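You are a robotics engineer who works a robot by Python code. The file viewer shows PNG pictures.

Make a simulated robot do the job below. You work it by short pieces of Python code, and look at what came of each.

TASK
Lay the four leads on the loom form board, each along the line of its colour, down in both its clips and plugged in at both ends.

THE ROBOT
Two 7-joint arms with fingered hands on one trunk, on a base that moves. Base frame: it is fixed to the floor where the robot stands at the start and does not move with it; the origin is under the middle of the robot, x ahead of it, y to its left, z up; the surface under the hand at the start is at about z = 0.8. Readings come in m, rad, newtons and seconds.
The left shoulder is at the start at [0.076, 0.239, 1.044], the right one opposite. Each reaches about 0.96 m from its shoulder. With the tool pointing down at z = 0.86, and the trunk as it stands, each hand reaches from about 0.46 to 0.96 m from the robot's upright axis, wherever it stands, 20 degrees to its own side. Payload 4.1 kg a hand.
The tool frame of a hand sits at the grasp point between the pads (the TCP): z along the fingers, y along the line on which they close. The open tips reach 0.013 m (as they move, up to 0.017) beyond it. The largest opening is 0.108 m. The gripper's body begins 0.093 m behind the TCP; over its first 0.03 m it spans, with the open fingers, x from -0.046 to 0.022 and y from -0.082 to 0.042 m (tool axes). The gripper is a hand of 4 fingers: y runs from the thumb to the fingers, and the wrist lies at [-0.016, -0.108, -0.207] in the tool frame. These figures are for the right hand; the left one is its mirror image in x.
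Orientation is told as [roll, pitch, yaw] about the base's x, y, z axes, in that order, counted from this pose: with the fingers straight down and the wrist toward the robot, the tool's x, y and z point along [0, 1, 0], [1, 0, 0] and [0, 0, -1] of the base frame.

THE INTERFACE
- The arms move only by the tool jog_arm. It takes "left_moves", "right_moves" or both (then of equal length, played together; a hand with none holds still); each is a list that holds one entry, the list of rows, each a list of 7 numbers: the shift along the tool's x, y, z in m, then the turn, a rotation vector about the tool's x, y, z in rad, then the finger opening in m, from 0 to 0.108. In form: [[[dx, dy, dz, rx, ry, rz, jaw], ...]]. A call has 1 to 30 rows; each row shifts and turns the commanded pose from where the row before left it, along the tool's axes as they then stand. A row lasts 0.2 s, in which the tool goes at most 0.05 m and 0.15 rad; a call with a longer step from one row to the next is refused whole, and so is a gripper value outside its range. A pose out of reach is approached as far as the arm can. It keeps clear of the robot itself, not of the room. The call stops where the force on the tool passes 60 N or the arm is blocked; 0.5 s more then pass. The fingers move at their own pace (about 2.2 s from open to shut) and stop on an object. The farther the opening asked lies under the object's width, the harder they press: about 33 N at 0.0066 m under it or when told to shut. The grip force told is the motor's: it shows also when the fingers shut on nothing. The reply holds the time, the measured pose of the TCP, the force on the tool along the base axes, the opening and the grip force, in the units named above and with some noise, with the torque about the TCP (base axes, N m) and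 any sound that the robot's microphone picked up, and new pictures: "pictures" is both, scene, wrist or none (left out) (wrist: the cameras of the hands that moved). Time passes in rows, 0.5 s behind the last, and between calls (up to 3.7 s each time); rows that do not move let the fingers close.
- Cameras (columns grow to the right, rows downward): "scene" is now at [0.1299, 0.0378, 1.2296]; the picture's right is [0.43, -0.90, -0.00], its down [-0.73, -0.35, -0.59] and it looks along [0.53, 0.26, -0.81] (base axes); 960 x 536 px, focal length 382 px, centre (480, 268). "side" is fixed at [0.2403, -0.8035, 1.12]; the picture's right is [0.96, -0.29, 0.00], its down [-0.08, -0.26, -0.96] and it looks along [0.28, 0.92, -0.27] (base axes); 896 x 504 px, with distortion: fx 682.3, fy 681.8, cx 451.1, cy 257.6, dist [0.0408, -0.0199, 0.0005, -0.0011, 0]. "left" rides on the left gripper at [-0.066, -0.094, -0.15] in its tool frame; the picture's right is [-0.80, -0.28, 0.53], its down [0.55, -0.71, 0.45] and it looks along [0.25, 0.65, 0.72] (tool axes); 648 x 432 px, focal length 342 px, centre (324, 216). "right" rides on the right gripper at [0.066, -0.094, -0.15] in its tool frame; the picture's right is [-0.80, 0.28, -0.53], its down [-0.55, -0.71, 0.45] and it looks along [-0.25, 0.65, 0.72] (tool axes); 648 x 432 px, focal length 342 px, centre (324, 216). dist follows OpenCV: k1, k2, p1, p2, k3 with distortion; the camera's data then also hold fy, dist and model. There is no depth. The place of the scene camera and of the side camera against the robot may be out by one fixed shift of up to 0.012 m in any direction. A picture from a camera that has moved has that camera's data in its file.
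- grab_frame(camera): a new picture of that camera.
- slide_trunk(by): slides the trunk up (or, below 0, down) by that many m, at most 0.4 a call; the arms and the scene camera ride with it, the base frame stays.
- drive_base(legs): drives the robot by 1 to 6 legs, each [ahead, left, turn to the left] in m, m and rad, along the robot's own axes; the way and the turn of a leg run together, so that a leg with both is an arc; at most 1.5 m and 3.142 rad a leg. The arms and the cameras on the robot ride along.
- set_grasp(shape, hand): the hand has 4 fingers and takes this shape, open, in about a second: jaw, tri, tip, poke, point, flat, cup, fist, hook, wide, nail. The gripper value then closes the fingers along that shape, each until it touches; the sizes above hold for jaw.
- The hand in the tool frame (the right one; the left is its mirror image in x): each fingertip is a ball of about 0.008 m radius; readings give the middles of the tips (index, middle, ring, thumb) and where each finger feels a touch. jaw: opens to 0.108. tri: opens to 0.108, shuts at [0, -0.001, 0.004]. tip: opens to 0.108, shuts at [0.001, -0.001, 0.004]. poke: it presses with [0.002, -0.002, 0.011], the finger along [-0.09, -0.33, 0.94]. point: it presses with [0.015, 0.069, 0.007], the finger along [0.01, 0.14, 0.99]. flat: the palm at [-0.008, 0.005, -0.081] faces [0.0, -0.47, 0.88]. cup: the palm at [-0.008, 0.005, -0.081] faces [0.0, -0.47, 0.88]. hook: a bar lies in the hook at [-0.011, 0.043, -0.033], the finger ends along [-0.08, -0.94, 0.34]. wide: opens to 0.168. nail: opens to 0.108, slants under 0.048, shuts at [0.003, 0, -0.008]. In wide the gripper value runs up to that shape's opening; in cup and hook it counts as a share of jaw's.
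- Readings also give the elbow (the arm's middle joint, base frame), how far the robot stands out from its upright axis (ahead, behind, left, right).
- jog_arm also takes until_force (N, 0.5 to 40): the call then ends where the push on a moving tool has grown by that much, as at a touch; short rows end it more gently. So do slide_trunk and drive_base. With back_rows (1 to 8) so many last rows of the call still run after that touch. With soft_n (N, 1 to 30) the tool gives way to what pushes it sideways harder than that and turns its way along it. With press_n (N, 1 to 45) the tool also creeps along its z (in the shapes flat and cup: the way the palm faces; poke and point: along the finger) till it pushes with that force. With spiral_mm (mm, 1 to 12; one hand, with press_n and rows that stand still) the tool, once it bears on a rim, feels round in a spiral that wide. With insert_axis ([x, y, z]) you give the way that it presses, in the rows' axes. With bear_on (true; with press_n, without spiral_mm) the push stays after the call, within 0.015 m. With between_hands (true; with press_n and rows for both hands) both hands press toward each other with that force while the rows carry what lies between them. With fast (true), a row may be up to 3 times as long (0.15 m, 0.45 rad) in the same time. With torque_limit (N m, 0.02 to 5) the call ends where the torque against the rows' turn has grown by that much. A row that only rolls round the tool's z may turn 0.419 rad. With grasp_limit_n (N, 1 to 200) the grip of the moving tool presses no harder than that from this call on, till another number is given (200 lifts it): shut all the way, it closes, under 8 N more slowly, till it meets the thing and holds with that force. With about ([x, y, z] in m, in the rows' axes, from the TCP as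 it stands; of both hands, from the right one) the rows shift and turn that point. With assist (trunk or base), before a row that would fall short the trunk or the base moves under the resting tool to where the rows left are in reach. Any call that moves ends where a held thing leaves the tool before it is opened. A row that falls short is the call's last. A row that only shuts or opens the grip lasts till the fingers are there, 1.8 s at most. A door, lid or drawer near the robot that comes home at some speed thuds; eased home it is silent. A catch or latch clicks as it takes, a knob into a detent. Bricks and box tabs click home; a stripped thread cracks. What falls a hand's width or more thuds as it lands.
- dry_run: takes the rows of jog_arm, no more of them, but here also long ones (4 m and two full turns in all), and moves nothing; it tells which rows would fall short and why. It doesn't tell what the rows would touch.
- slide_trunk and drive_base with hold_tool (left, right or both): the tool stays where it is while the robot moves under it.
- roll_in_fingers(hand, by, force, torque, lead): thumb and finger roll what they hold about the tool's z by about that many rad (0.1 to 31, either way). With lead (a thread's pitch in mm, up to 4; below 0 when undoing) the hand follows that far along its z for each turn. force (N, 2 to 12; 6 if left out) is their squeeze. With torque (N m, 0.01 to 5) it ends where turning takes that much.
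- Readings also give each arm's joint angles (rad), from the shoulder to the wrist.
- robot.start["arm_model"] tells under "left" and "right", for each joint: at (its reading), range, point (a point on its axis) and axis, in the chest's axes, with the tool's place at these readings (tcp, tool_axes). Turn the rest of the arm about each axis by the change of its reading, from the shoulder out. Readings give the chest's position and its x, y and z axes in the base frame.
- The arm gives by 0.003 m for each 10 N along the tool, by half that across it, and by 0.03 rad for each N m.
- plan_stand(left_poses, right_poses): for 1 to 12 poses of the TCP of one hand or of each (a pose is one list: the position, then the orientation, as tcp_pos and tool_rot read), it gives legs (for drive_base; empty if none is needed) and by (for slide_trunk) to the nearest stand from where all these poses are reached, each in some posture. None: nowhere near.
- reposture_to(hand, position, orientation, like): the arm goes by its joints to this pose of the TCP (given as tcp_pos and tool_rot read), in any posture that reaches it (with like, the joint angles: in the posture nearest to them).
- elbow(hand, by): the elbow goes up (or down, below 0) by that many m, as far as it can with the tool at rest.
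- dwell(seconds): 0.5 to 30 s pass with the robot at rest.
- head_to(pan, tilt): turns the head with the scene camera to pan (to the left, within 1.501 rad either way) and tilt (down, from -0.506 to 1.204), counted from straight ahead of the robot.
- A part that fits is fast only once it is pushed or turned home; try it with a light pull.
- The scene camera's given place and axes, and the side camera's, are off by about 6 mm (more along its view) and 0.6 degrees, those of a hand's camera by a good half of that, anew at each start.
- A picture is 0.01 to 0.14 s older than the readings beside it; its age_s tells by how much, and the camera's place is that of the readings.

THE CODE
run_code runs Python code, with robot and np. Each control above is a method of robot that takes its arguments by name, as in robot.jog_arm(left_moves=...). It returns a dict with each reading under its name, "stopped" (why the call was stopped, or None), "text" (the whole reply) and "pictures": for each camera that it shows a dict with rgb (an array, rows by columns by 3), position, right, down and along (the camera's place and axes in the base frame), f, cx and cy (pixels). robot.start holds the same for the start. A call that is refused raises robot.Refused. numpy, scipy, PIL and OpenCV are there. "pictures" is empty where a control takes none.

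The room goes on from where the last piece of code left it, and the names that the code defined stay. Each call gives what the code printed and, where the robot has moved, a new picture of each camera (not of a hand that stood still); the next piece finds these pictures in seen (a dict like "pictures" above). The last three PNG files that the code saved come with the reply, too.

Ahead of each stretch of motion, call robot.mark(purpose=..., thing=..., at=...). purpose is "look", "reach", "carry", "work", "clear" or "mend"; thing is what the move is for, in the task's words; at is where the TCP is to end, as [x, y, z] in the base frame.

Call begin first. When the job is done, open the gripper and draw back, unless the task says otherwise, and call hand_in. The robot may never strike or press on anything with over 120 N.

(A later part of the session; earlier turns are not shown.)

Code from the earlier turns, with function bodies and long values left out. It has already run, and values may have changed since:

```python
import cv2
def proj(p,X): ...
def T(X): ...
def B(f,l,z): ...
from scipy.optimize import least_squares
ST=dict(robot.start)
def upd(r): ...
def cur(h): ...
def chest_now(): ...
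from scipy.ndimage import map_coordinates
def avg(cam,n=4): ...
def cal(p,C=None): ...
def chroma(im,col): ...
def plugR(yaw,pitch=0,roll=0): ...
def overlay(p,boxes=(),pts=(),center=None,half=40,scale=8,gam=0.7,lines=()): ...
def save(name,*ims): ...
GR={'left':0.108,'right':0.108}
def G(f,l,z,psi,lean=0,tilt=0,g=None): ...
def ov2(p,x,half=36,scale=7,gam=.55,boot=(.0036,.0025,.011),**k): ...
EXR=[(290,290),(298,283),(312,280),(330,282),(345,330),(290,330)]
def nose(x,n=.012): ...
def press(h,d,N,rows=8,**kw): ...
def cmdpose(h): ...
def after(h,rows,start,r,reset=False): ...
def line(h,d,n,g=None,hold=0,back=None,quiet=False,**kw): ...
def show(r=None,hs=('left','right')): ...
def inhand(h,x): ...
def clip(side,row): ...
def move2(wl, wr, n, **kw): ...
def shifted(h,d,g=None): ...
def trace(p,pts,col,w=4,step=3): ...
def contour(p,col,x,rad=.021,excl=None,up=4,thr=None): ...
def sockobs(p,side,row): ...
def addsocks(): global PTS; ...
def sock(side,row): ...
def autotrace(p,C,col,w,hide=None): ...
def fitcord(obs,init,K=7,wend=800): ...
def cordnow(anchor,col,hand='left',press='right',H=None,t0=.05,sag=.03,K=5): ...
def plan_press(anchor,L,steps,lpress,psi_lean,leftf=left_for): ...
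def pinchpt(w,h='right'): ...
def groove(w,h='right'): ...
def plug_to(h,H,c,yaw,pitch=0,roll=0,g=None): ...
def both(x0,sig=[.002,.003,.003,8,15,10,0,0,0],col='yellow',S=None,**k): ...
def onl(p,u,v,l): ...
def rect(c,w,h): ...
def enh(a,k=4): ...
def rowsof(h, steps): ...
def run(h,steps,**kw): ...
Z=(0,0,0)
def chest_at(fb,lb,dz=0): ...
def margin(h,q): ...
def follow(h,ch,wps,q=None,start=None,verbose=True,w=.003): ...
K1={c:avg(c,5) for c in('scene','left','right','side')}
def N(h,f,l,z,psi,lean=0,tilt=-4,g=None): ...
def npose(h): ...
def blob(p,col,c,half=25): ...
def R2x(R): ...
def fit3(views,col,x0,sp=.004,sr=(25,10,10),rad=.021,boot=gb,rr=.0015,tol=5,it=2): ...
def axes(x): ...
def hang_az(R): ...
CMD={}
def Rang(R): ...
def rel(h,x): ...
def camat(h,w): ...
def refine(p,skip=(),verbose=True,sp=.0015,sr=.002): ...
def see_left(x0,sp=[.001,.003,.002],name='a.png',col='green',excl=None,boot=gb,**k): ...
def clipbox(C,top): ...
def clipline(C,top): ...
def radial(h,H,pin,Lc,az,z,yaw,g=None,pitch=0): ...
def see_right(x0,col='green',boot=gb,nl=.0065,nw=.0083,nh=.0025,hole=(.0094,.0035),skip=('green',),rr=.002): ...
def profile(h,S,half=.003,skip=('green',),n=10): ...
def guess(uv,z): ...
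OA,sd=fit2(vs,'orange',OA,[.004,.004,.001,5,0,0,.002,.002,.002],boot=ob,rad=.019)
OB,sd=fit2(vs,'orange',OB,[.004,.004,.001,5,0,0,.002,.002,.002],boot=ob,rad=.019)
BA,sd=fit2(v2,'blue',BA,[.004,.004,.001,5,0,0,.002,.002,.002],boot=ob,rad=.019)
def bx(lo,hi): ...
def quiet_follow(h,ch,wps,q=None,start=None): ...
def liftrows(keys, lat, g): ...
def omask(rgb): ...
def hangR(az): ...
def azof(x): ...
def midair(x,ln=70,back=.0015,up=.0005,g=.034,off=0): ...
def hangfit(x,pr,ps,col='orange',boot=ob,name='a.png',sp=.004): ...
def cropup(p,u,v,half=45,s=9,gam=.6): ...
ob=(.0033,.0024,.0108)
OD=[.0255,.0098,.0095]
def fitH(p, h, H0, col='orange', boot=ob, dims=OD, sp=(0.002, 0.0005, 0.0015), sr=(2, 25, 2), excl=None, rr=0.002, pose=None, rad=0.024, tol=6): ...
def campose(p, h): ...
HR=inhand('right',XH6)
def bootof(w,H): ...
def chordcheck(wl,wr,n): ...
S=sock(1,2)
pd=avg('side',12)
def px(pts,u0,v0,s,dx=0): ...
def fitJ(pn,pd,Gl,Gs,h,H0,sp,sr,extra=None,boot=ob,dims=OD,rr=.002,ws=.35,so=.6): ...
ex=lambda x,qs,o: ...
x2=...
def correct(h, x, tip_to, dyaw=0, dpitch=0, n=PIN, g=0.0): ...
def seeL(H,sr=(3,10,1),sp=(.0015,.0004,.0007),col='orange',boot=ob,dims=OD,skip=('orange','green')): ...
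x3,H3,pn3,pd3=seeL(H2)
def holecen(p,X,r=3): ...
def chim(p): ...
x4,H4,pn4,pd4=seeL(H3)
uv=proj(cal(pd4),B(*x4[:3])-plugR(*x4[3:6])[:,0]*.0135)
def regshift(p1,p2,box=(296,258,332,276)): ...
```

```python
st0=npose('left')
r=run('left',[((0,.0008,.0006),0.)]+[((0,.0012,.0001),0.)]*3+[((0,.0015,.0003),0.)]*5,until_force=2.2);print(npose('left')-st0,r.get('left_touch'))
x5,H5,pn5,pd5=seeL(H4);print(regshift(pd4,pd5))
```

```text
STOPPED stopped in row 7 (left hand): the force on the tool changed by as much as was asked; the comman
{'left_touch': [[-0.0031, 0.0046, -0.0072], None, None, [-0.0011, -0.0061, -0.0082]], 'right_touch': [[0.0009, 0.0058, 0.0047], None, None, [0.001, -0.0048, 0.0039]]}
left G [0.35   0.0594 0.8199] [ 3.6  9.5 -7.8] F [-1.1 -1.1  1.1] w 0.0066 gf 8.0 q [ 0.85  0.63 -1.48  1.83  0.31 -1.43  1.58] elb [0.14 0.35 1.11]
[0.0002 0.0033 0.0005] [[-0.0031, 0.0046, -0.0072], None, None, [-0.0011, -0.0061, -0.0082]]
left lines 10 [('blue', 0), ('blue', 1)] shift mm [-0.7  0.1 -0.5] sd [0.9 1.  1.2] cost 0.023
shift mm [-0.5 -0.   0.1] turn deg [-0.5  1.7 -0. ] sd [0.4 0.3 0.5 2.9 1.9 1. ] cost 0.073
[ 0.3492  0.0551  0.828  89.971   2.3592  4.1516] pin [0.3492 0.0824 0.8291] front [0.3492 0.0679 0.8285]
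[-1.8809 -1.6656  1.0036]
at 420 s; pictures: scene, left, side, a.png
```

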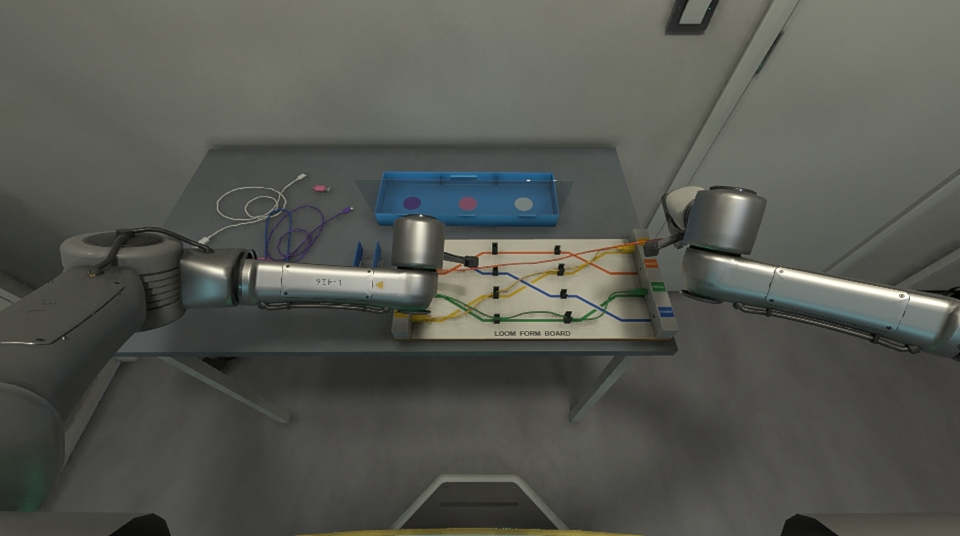

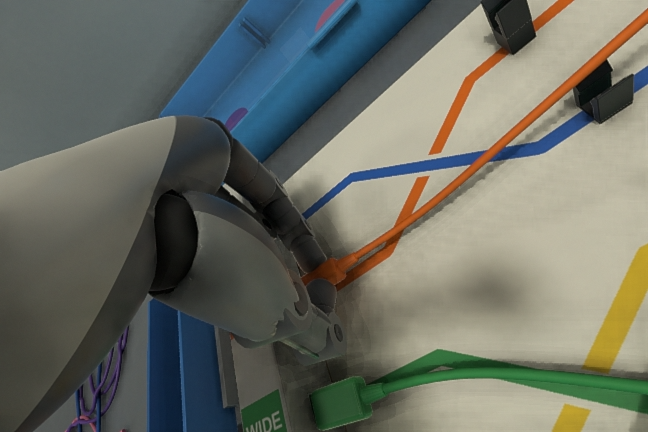

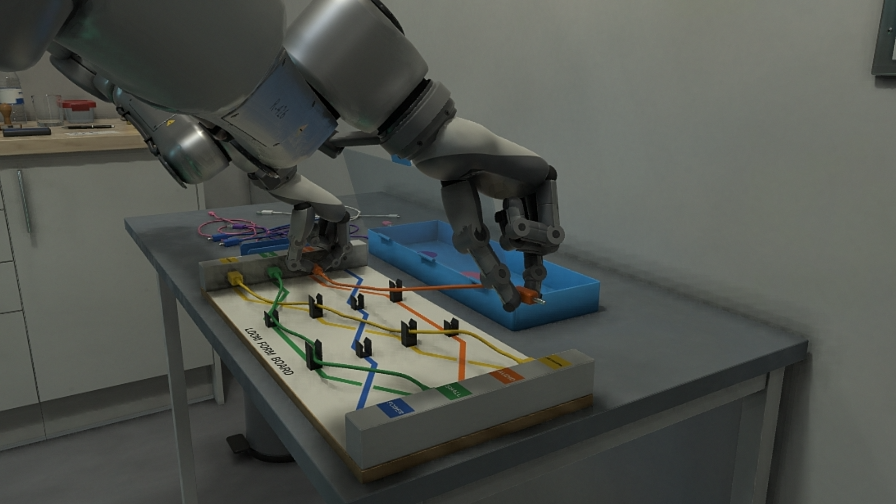

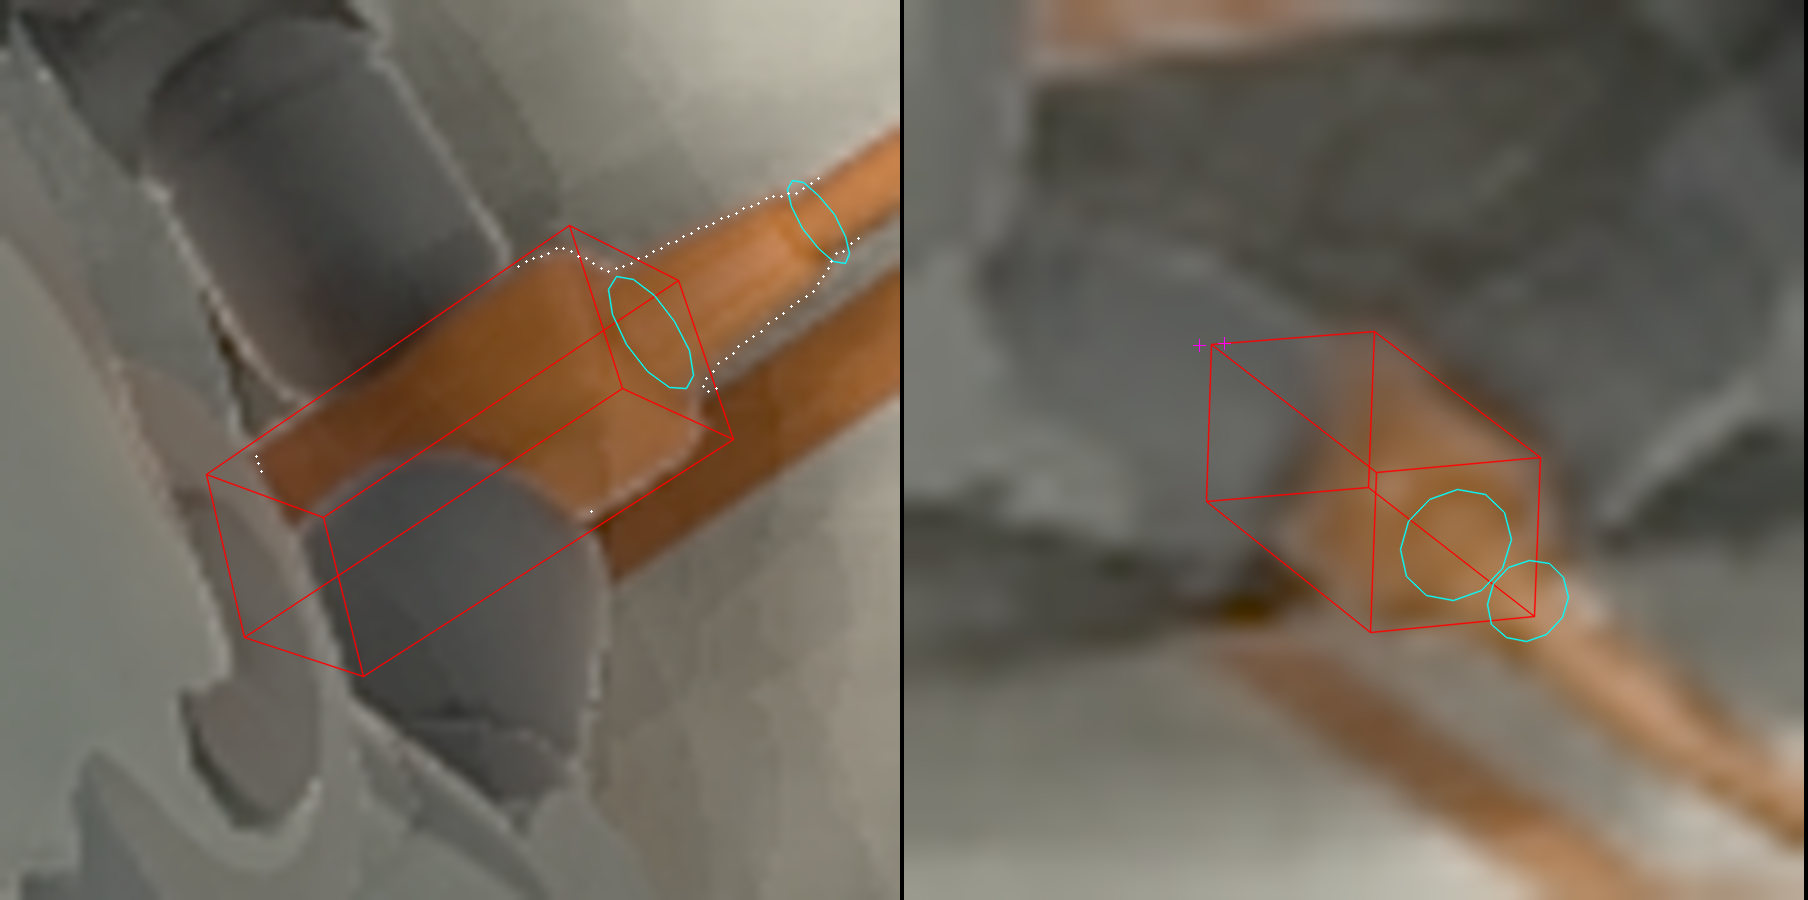

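```python
ims=[]
for x in(OA,OB,BA):
    for cam in('left','right'):
        p=K1[cam];uv=proj(cal(p),B(*x[:3]))
        if 0<uv[0]<648 and 0<uv[1]<432:
            ims.append(overlay(p,center=B(*nose(x,0)),half=25,scale=7 if len(ims)>=0 else 9,gam=.7,pts=[B(*nose(x,n)) for n in(0,.005,.010,.015)]))
save('a.png',*ims[:5])
pr=avg('right',5);pd=avg('side',6);pr['excl']=EXR
P,R=cur('right');x0=np.r_[T(P+R@HR[0]),R2x(R@HR[1]),OD]
xr,sd,c=fit3([pr,pd],'orange',x0,sp=.002,sr=(6,6,5),tol=4,it=3,boot=ob,rr=.002);print(xr[:6],sd,c);rel('right',xr)
save('b.png',ov2(pr,xr,half=45,scale=9,boot=ob),ov2(pd,xr,half=34,scale=13,boot=ob,pts=[B(*nose(xr,n)) for n in(0,.005,.010,.015)]))
```

```text
[  0.3512  -0.4198   0.9302 -84.8086  -1.3904  -1.2229] [0.0003 0.0005 0.0002 3.7291 1.8553 2.0733] 0.06404717845987322
plug centre from the tips (nose, side, up) mm [1.3 1.5 3.4] tip line in plug axes [0.12 0.99 0.05]
at 420 s; pictures: a.png, b.png
```

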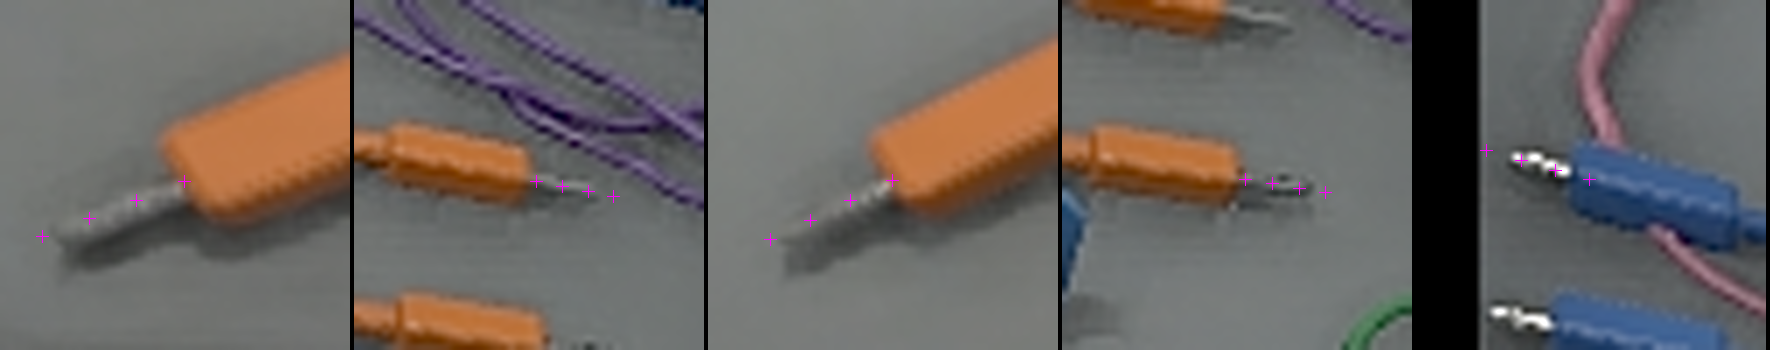

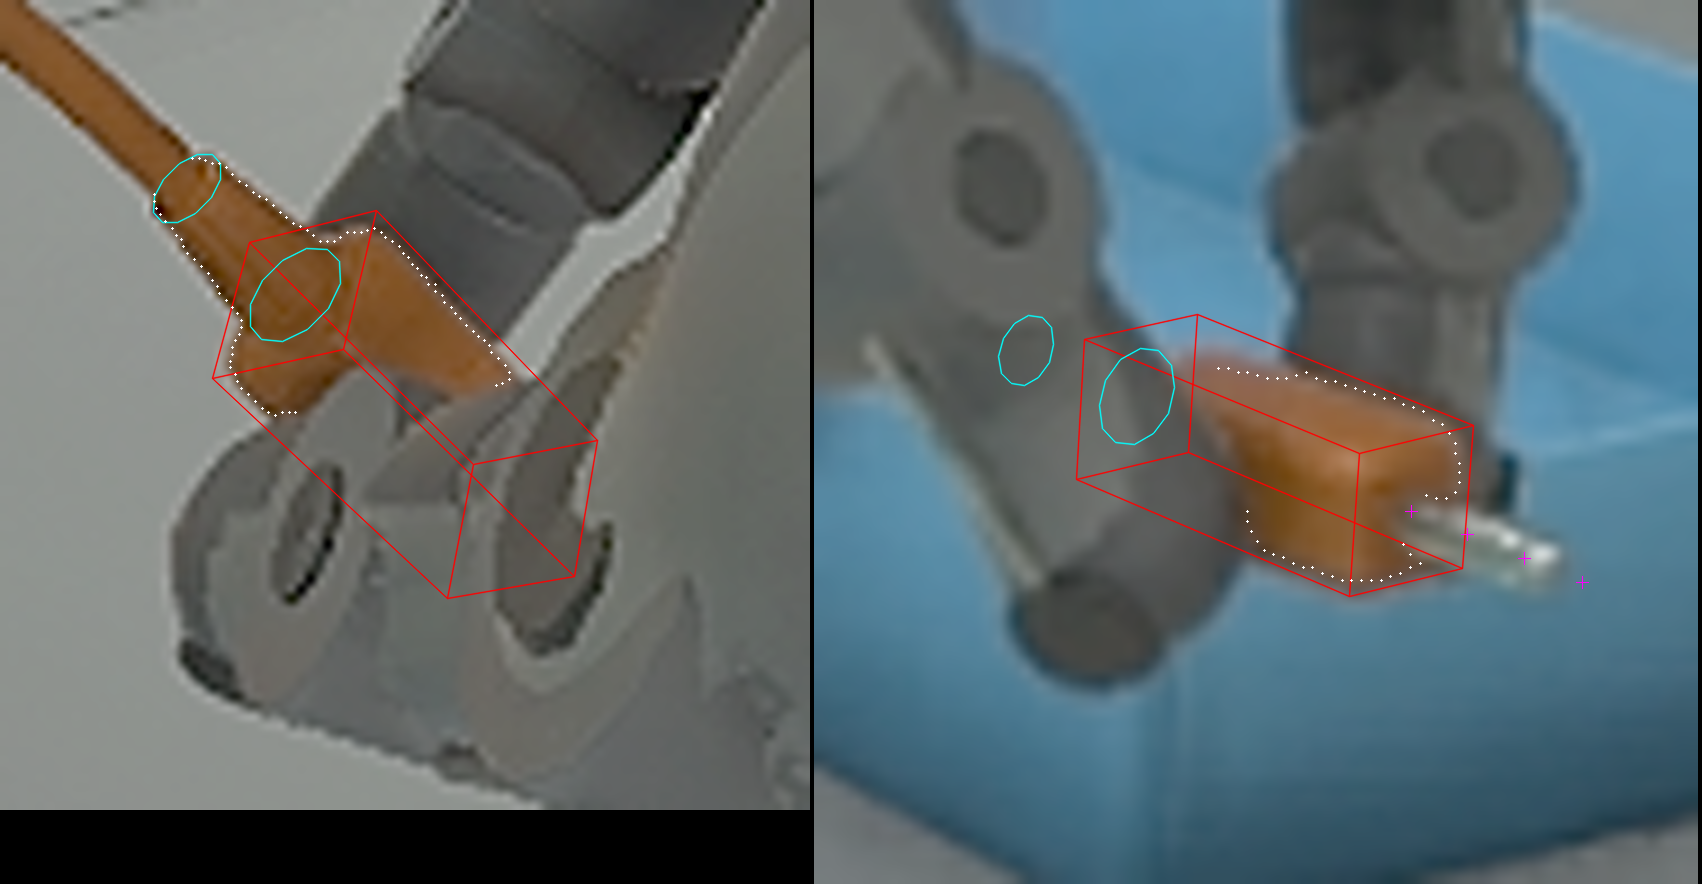

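```python
PIN=.0127
def run2(sl,sr,**kw):
    st={h:cmdpose(h) for h in('left','right')};rows={'left':rowsof('left',sl),'right':rowsof('right',sr)}
    r=upd(robot.jog_arm(left_moves=[rows['left']],right_moves=[rows['right']],**kw))
    for h in rows: GR[h]=rows[h][-1][6];after(h,rows[h],st[h],r)
    show(r);return r
st0=npose('left')
r=run2([((-.0002,.0006,.0004),0.)]*2+[((0,.001,0),0.)]*6,[((0,.003,-.001),0.)]*4+[((0,.001,0),0.)]*4,until_force=4.5);print(npose('left')-st0)
x6,H6,pn6,pd6=seeL(H5);print(regshift(pd5,pd6))
```

```text
STOPPED stopped in row 8 (left hand): the force on the tool changed by as much as was asked; the comman
{'left_touch': [[-0.003, 0.005, -0.0076], None, None, [-0.0007, -0.0059, -0.0075]], 'right_touch': [[0.001, 0.0057, 0.0034], None, None, [0.0013, -0.0048, 0.0033]]}
left G [0.3489 0.0631 0.8219] [ 3.5  9.4 -7.8] F [-0.5 -1.7  0.5] w 0.0065 gf 7.9 q [ 0.85  0.64 -1.48  1.83  0.31 -1.43  1.57] elb [0.14 0.35 1.12]
right G [ 0.3508 -0.4053  0.9223] [  0.3 -21.8   0.1] F [-0.2 -0.3 -0.2] w 0.0057 gf 4.4 q [ 0.54  1.1  -1.09  2.1   0.15 -1.36  1.14] elb [ 0.01 -0.6   1.17]
[-0.0011  0.0037  0.002 ]
left lines 12 [('blue', 0), ('blue', 1)] shift mm [0.8 0.6 0.9] sd [0.9 0.9 1.2] cost 0.036
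shift mm [ 0.1 -0.   0.1] turn deg [-0.2  1.9 -0. ] sd [0.3 0.3 0.5 2.8 1.8 1. ] cost 0.047
[ 0.3499  0.0594  0.8287 90.0058  0.5256  3.8455] pin [0.3499 0.0849 0.8289] front [0.3499 0.0722 0.8288]
[-1.1237 -1.6621  0.9812]
at 422 s; pictures: scene, right, left, side, a.png
```

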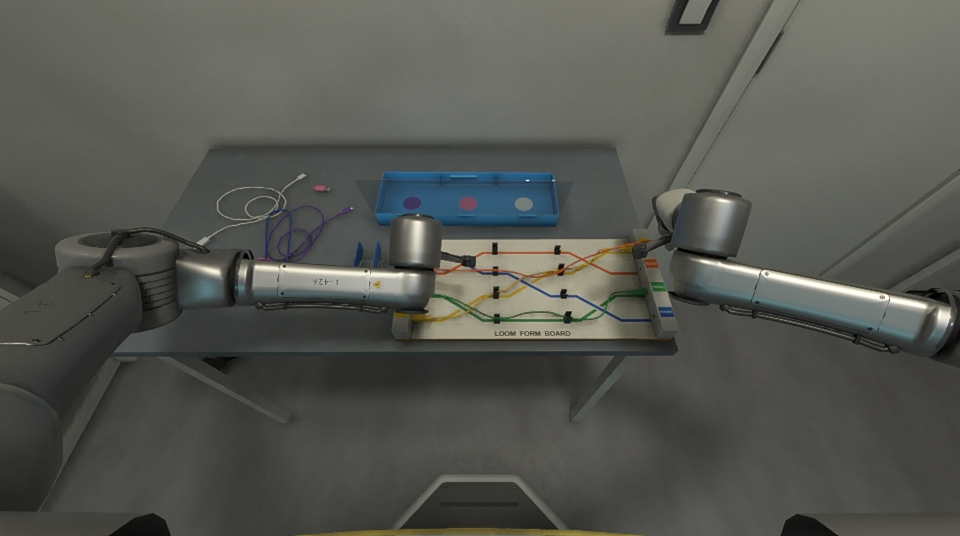

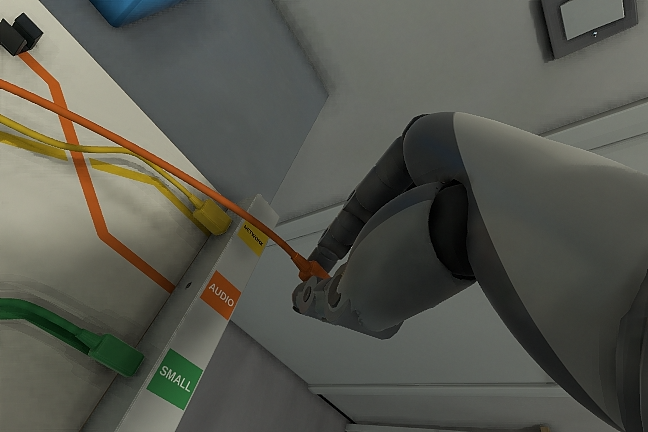

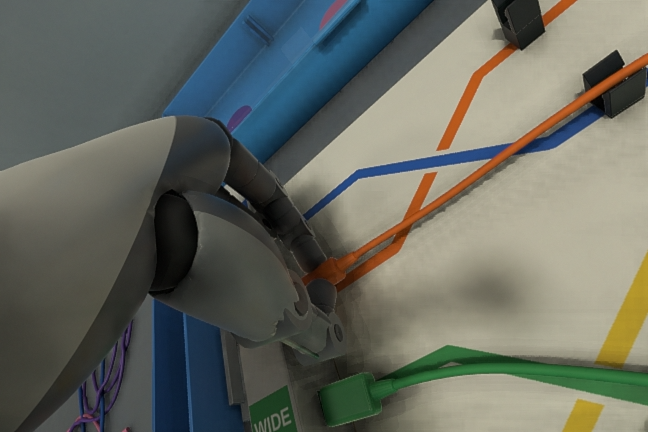

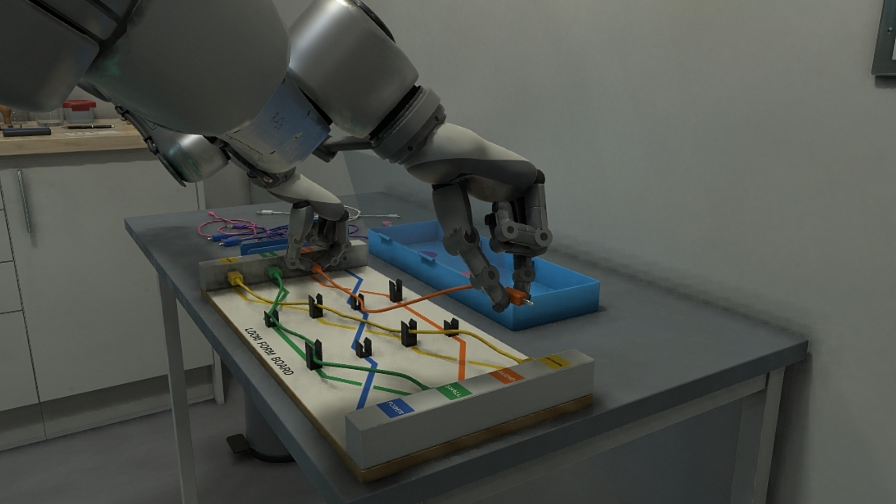

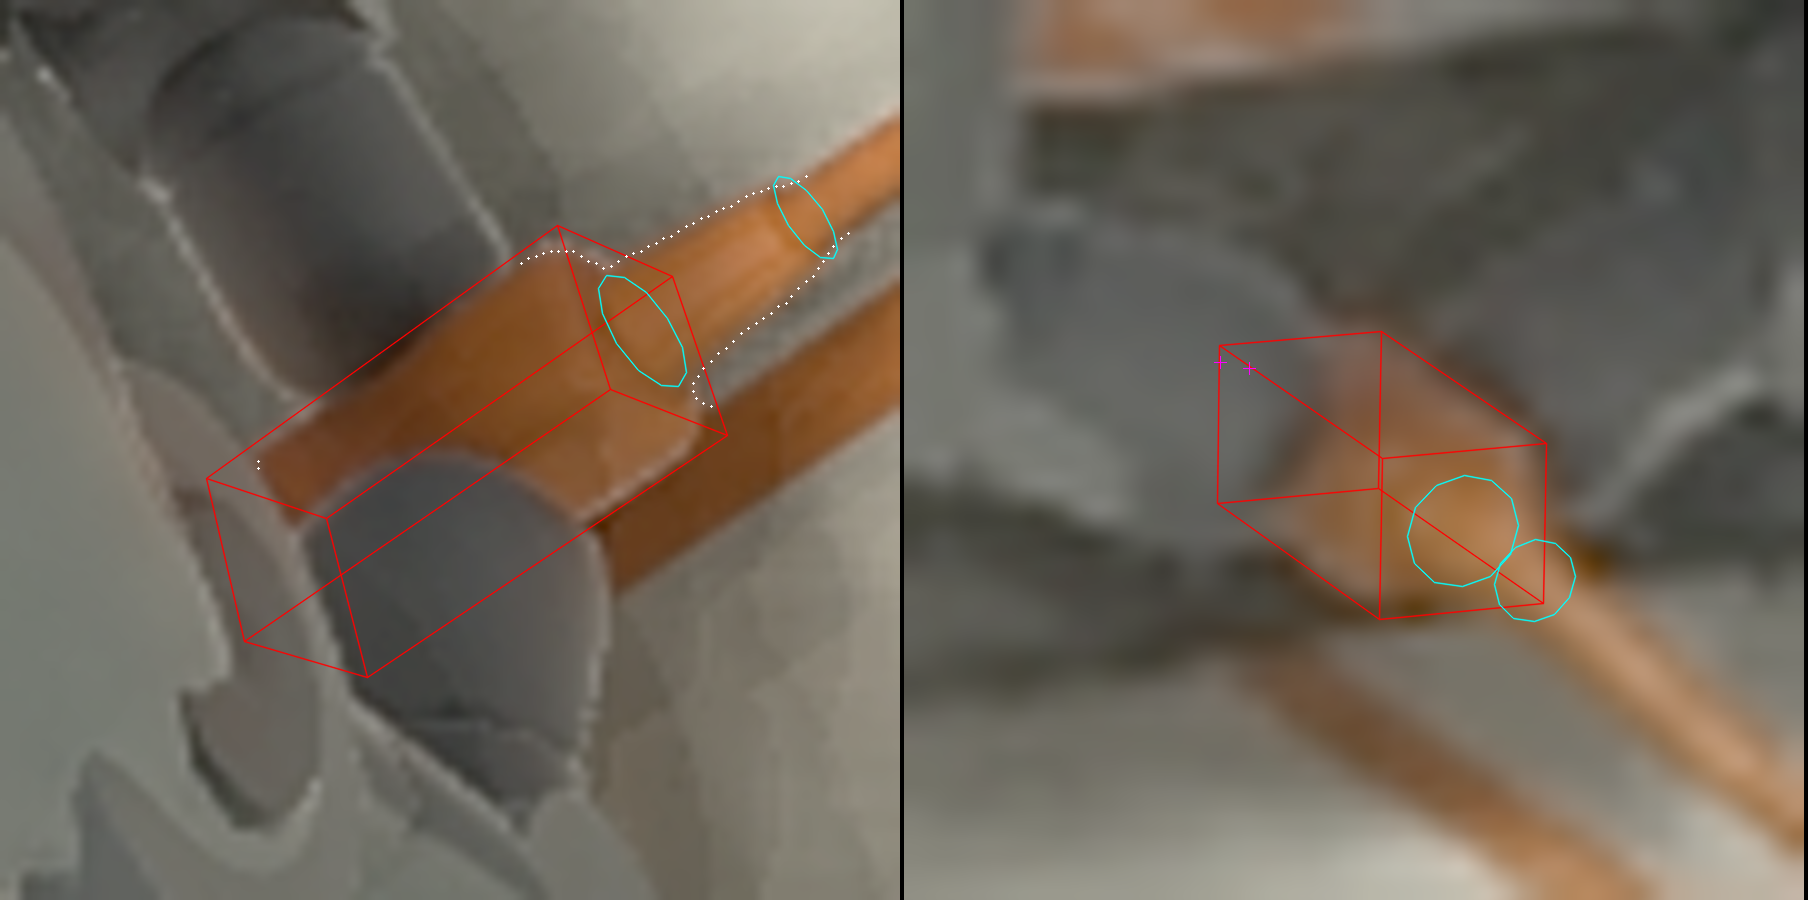

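```python
st0=npose('left')
r=press('left',(0,1,-.04),13,8,grasp_limit_n=22);CMD['left']=None;print(npose('left')-st0)
x7,H7,pn7,pd7=seeL(H6,sp=(.003,.0005,.001));print(regshift(pd6,pd7));rel('left',x7)
```

```text
{'left_touch': [[-0.0009, 0.0056, -0.0062], None, None, [-0.0006, -0.0063, -0.006]], 'right_touch': [[0.0006, 0.0063, 0.0042], None, None, [0.0016, -0.0044, 0.0037]], 'heard': 'snap'}
left G [0.3487 0.0696 0.8212] [ 3.7  9.2 -7.3] F [-1.  -8.6  0.9] w 0.0064 gf 22.1 q [ 0.84  0.66 -1.48  1.84  0.3  -1.42  1.58] elb [0.13 0.36 1.11]
[[-0.0025, 0.0091, -0.0077], [0.009, -0.0026, -0.0634], [0.0273, -0.0042, -0.0716], [-0.0024, -0.0121, -0.0085]]
[-0.0002  0.0066 -0.0007]
left lines 9 [('blue', 1)] shift mm [ 0.1 -0.1  0.1] sd [0.9 1.4 1.3] cost 0.007
shift mm [-0.6  0.   0.2] turn deg [-0.2  0.5 -0.1] sd [0.4 0.4 0.6 2.8 1.8 1. ] cost 0.056
[ 0.3495  0.0645  0.8295 90.1194 -0.1462  3.2332] pin [0.3494 0.09   0.8294] front [0.3495 0.0773 0.8295]
[-1.5924 -1.5436  0.9845]
plug centre from the tips (nose, side, up) mm [-0.7 -1.5 -3.2] tip line in plug axes [ 0.05 -1.   -0.04]
at 425 s; pictures: scene, left, side, a.png
```

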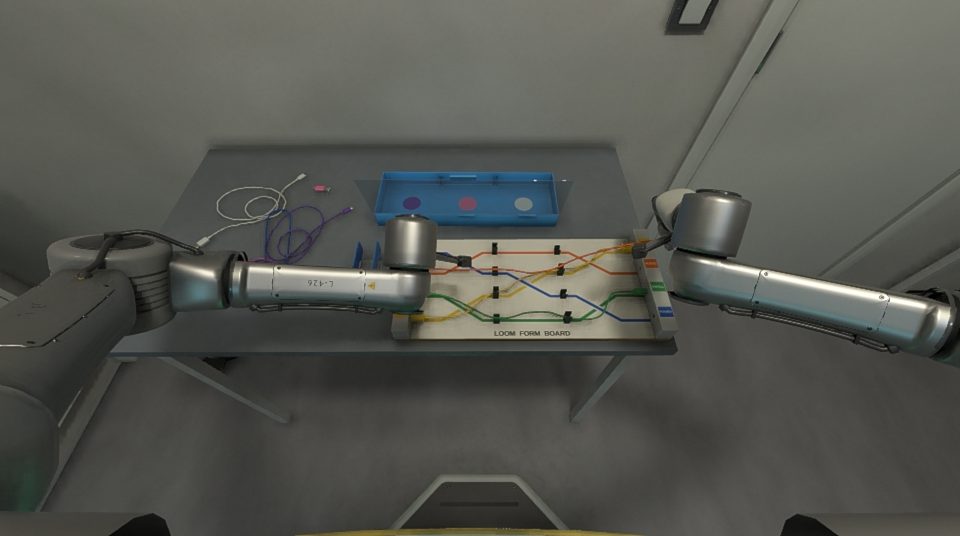

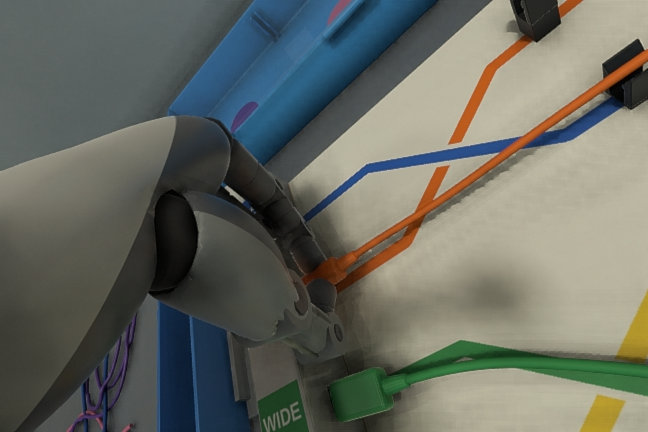

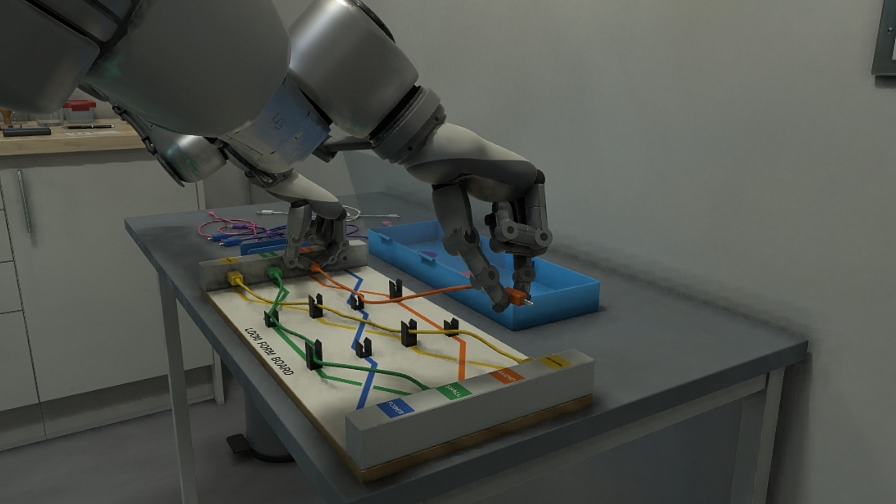

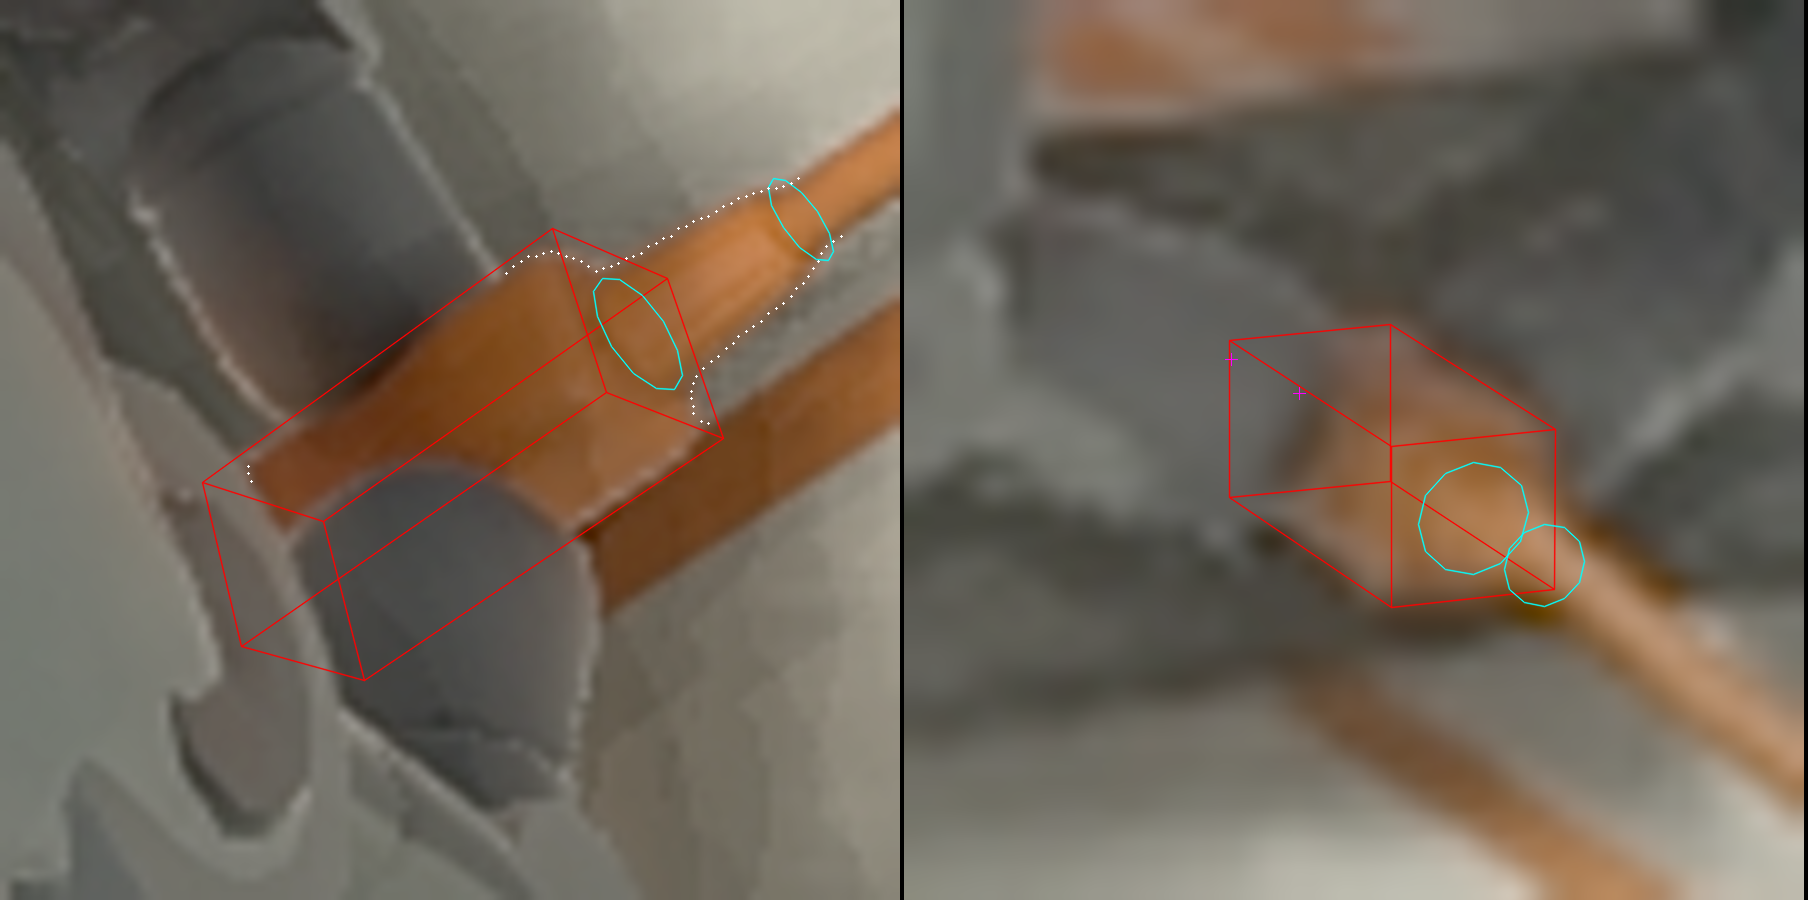

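```python
F0=-T(ST['left_wrist_force'])[1];print(F0)
d=max(F0,8.6)/2.1*1e-3+.001
r=line('left',(0,-d,0),4,hold=3);print(d)
x8,H8,pn8,pd8=seeL(H7,sp=(.003,.0005,.001));print(regshift(pd7,pd8))
```

```text
8.184795307159675
{'left_touch': [[-0.0008, 0.005, -0.0063], None, None, [0.0001, -0.0067, -0.0064]], 'right_touch': [[0.0007, 0.0054, 0.0044], None, None, [0.0019, -0.0048, 0.0039]]}
left G [0.3487 0.0691 0.8208] [ 4.   9.2 -7.4] F [-0.8  2.7  2.3] w 0.0064 gf 22.0 q [ 0.84  0.65 -1.48  1.84  0.3  -1.43  1.58] elb [0.13 0.35 1.12]
0.005095238095238095
left lines 11 [('blue', 0), ('blue', 1)] shift mm [0.5 1.  0.8] sd [0.9 0.9 1.2] cost 0.049
shift mm [0.6 0.1 0. ] turn deg [-0.3 -0.7 -0.1] sd [0.4 0.4 0.6 2.9 1.8 1. ] cost 0.052
[ 0.349   0.0649  0.8298 90.2534  0.7346  2.8426] pin [0.3489 0.0904 0.8302] front [0.3489 0.0777 0.83  ]
[-0.0782  0.4376  0.9972]
at 426 s; pictures: scene, side, a.png
```

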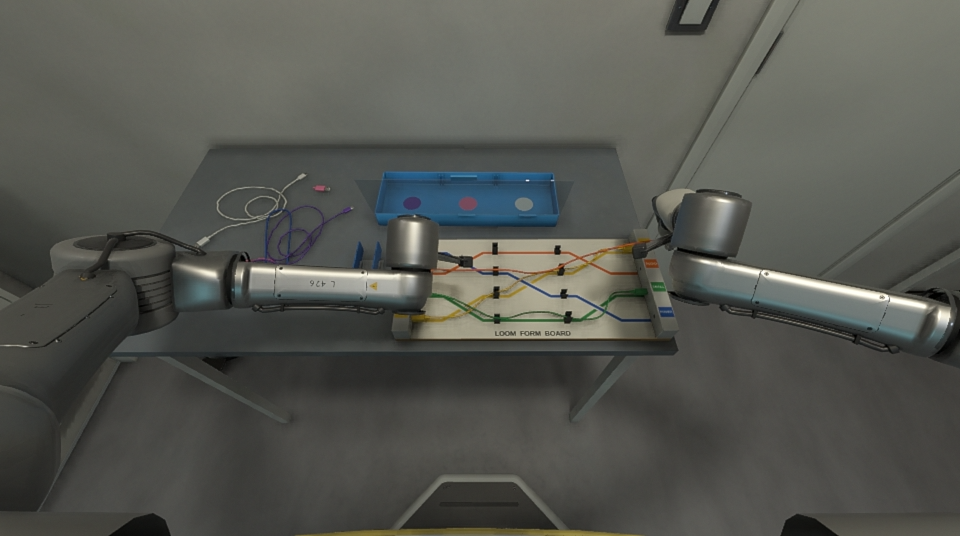

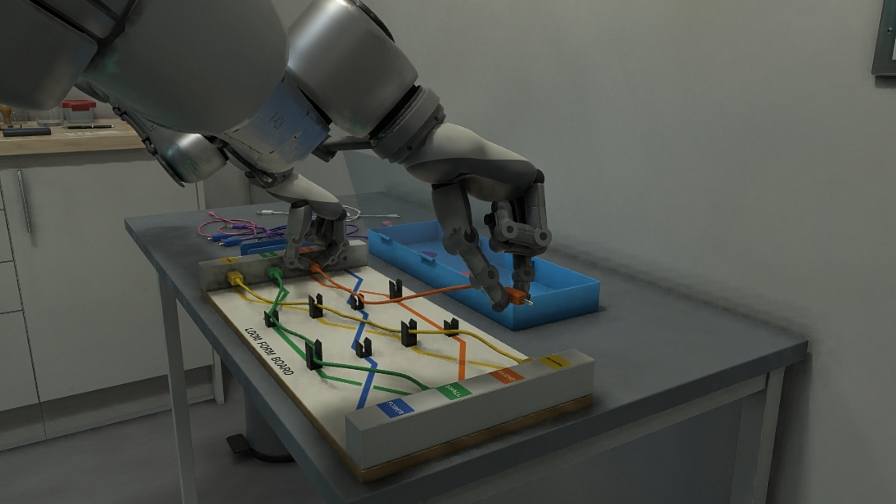

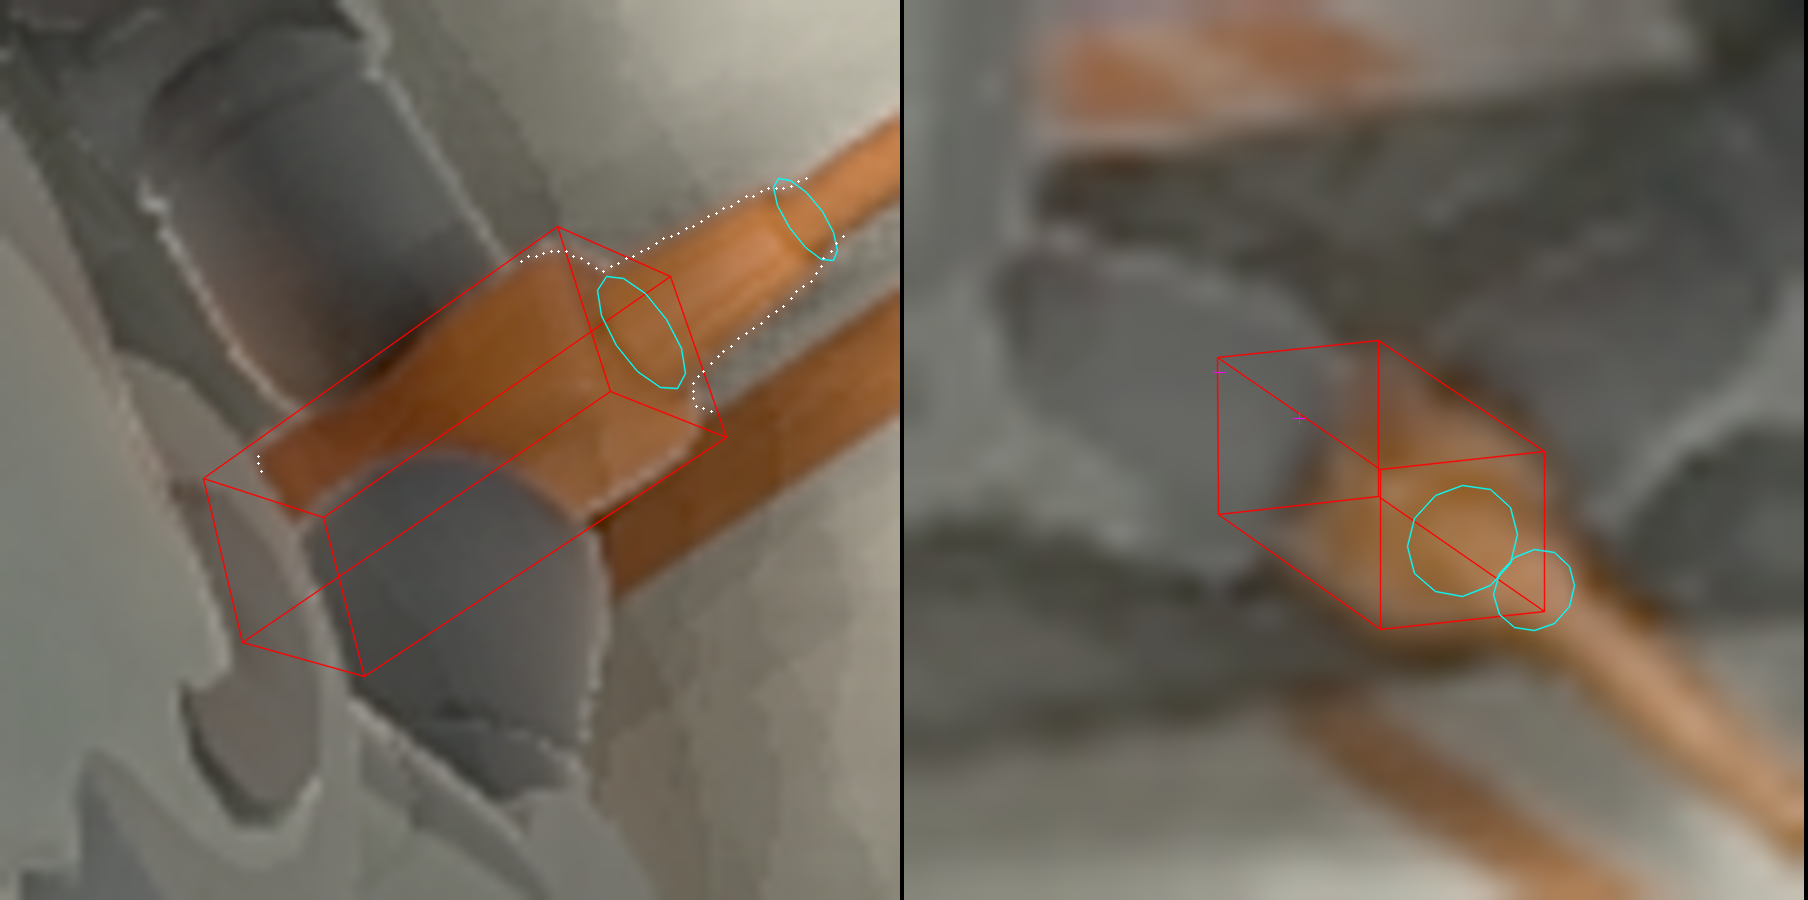

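```python
robot.mark(purpose='clear',thing='orange lead',at=list(map(float,B(.35,.04,.89))))
r=run('left',[((0,.001,.0005),.02),(Z,.02),(Z,.02),((0,-.001,.006),.02),((0,-.004,.016),.022),((.002,-.012,.024),.026),((.003,-.016,.02),.03)],grasp_limit_n=200)
robot.mark(purpose='reach',thing='orange lead, first clip',at=list(map(float,B(.4045,-.085,.85))))
r=upd(robot.set_grasp(shape='tip',hand='left'));GR['left']=.108;CMD['left']=None;show(r,('left',))
pr=avg('right',5);pd=avg('side',6);pr['excl']=EXR
P,R=cur('right');x0=np.r_[T(P+R@HR[0]),R2x(R@HR[1]),OD]
xr,sd,c=fit3([pr,pd],'orange',x0,sp=.003,sr=(5,6,3),tol=4,it=3,boot=ob,rr=.002);print(xr[:6],sd,c);rel('right',xr);HR=inhand('right',xr)
CLo,CRo=np.array(clip(1,3)),np.array(clip(-1,3));print(CLo,CRo)
AN=np.array([S[0],.0416,.830]);an=np.array([S[0],.024,.83]);az=np.degrees(np.arctan2(*(CLo[:2]-an[:2])[::-1]));print(az)
ch=chest_now()
for ln in(10,16,22): print('lean',ln);follow('left',ch,[G(.37,-.03,.91,-35,ln,-4),G(.395,-.08,.89,-72,ln,-4),G(*CLo[:2],.8315,-72,ln,-4)])
wr=[radial('right',HR,AN,.441,-86,.935,-86,0.),radial('right',HR,AN,.441,-76,.925,-76,0.),radial('right',HR,AN,.441,-67,.90,-67,0.),radial('right',HR,AN,.441,-66,.865,-66,0.)]
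follow('right',ch,wr)
```

```text
{'right_touch': [[0.0004, 0.0056, 0.0039], None, None, [0.0009, -0.0055, 0.0039]]}
left G [0.3558 0.0353 0.886 ] [ 3.9  9.2 -7.4] F [ 0.2 -0.4 -0.3] w 0.0301 gf 0.0 q [ 0.93  0.62 -1.41  1.93  0.4  -1.57  1.56] elb [0.16 0.34 1.14]
{'right_touch': [[0.0009, 0.0058, 0.0041], None, None, [0.0009, -0.005, 0.0042]]}
left G [0.3558 0.0367 0.886 ] [ 3.9  9.2 -7.4] F [ 0.  -0.6  0.2] w 0.1021 gf 0.0 q [ 0.93  0.62 -1.41  1.93  0.4  -1.57  1.56] elb [0.16 0.34 1.14]
[  0.3509  -0.4059   0.9256 -84.9767  -3.2351  -1.615 ] [0.0003 0.0005 0.0002 3.4882 1.7175 1.937 ] 0.06898413260636221
plug centre from the tips (nose, side, up) mm [1.3 0.1 3.6] tip line in plug axes [0.11 0.99 0.06]
[ 0.4049 -0.0849  0.8122] [ 0.4053 -0.2209  0.8122]
-63.01802600978652
lean 10
[ 0.37  -0.031  0.914] err 0.0000 marg 0.53 q [ 1.05  0.66 -1.52  1.92  0.4  -1.1   1.11] elb [0.18 0.34 1.18] {'lid': 0.028}
[ 0.394 -0.08   0.894] err 0.0000 marg 0.63 q [ 1.26  0.61 -1.73  1.7   0.76 -0.49  0.5 ] elb [0.22 0.3  1.24] {'lid': 0.015}
[ 0.404 -0.085  0.835] err 0.0000 marg 0.81 q [ 1.18  0.52 -1.75  1.53  0.74 -0.42  0.45] elb [0.21 0.28 1.2 ] {'lid': 0.018}
lean 16
[ 0.369 -0.031  0.914] err 0.0000 marg 0.51 q [ 1.07  0.63 -1.56  1.92  0.34 -1.19  1.11] elb [0.19 0.33 1.18] {'lid': 0.032}
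[ 0.394 -0.08   0.894] err 0.0000 marg 0.62 q [ 1.23  0.61 -1.73  1.73  0.56 -0.56  0.59] elb [0.21 0.31 1.23] {'lid': 0.022}
[ 0.404 -0.085  0.835] err 0.0000 marg 0.82 q [ 1.14  0.53 -1.74  1.56  0.51 -0.48  0.56] elb [0.2  0.28 1.19] {'lid': 0.024}
lean 22
[ 0.369 -0.031  0.914] err 0.0000 marg 0.50 q [ 1.1   0.59 -1.61  1.92  0.3  -1.27  1.12] elb [0.19 0.31 1.18] {'lid': 0.036}
[ 0.394 -0.08   0.894] err 0.0000 marg 0.62 q [ 1.21  0.61 -1.75  1.75  0.38 -0.62  0.67] elb [0.21 0.31 1.22] {'lid': 0.028}
[ 0.403 -0.085  0.835] err 0.0000 marg 0.82 q [ 1.12  0.52 -1.75  1.57  0.32 -0.54  0.65] elb [0.2  0.29 1.18] {'lid': 0.031}
[ 0.38  -0.407  0.935] err 0.0000 marg 0.50 q [ 0.6   1.05 -1.1   2.02  0.14 -1.39  1.11] elb [ 0.03 -0.59  1.16] {}
[ 0.458 -0.397  0.925] err 0.0000 marg 0.61 q [ 0.71  0.99 -1.13  1.78  0.2  -1.12  0.95] elb [ 0.07 -0.57  1.16] {}
[ 0.528 -0.379  0.9  ] err 0.0000 marg 0.86 q [ 0.8   0.88 -1.18  1.5   0.26 -0.85  0.79] elb [ 0.1  -0.53  1.16] {}
[ 0.537 -0.38   0.865] err 0.0000 marg 1.13 q [ 0.78  0.82 -1.19  1.38  0.22 -0.76  0.79] elb [ 0.11 -0.52  1.14] {}
at 429 s; pictures: scene, left, side
```

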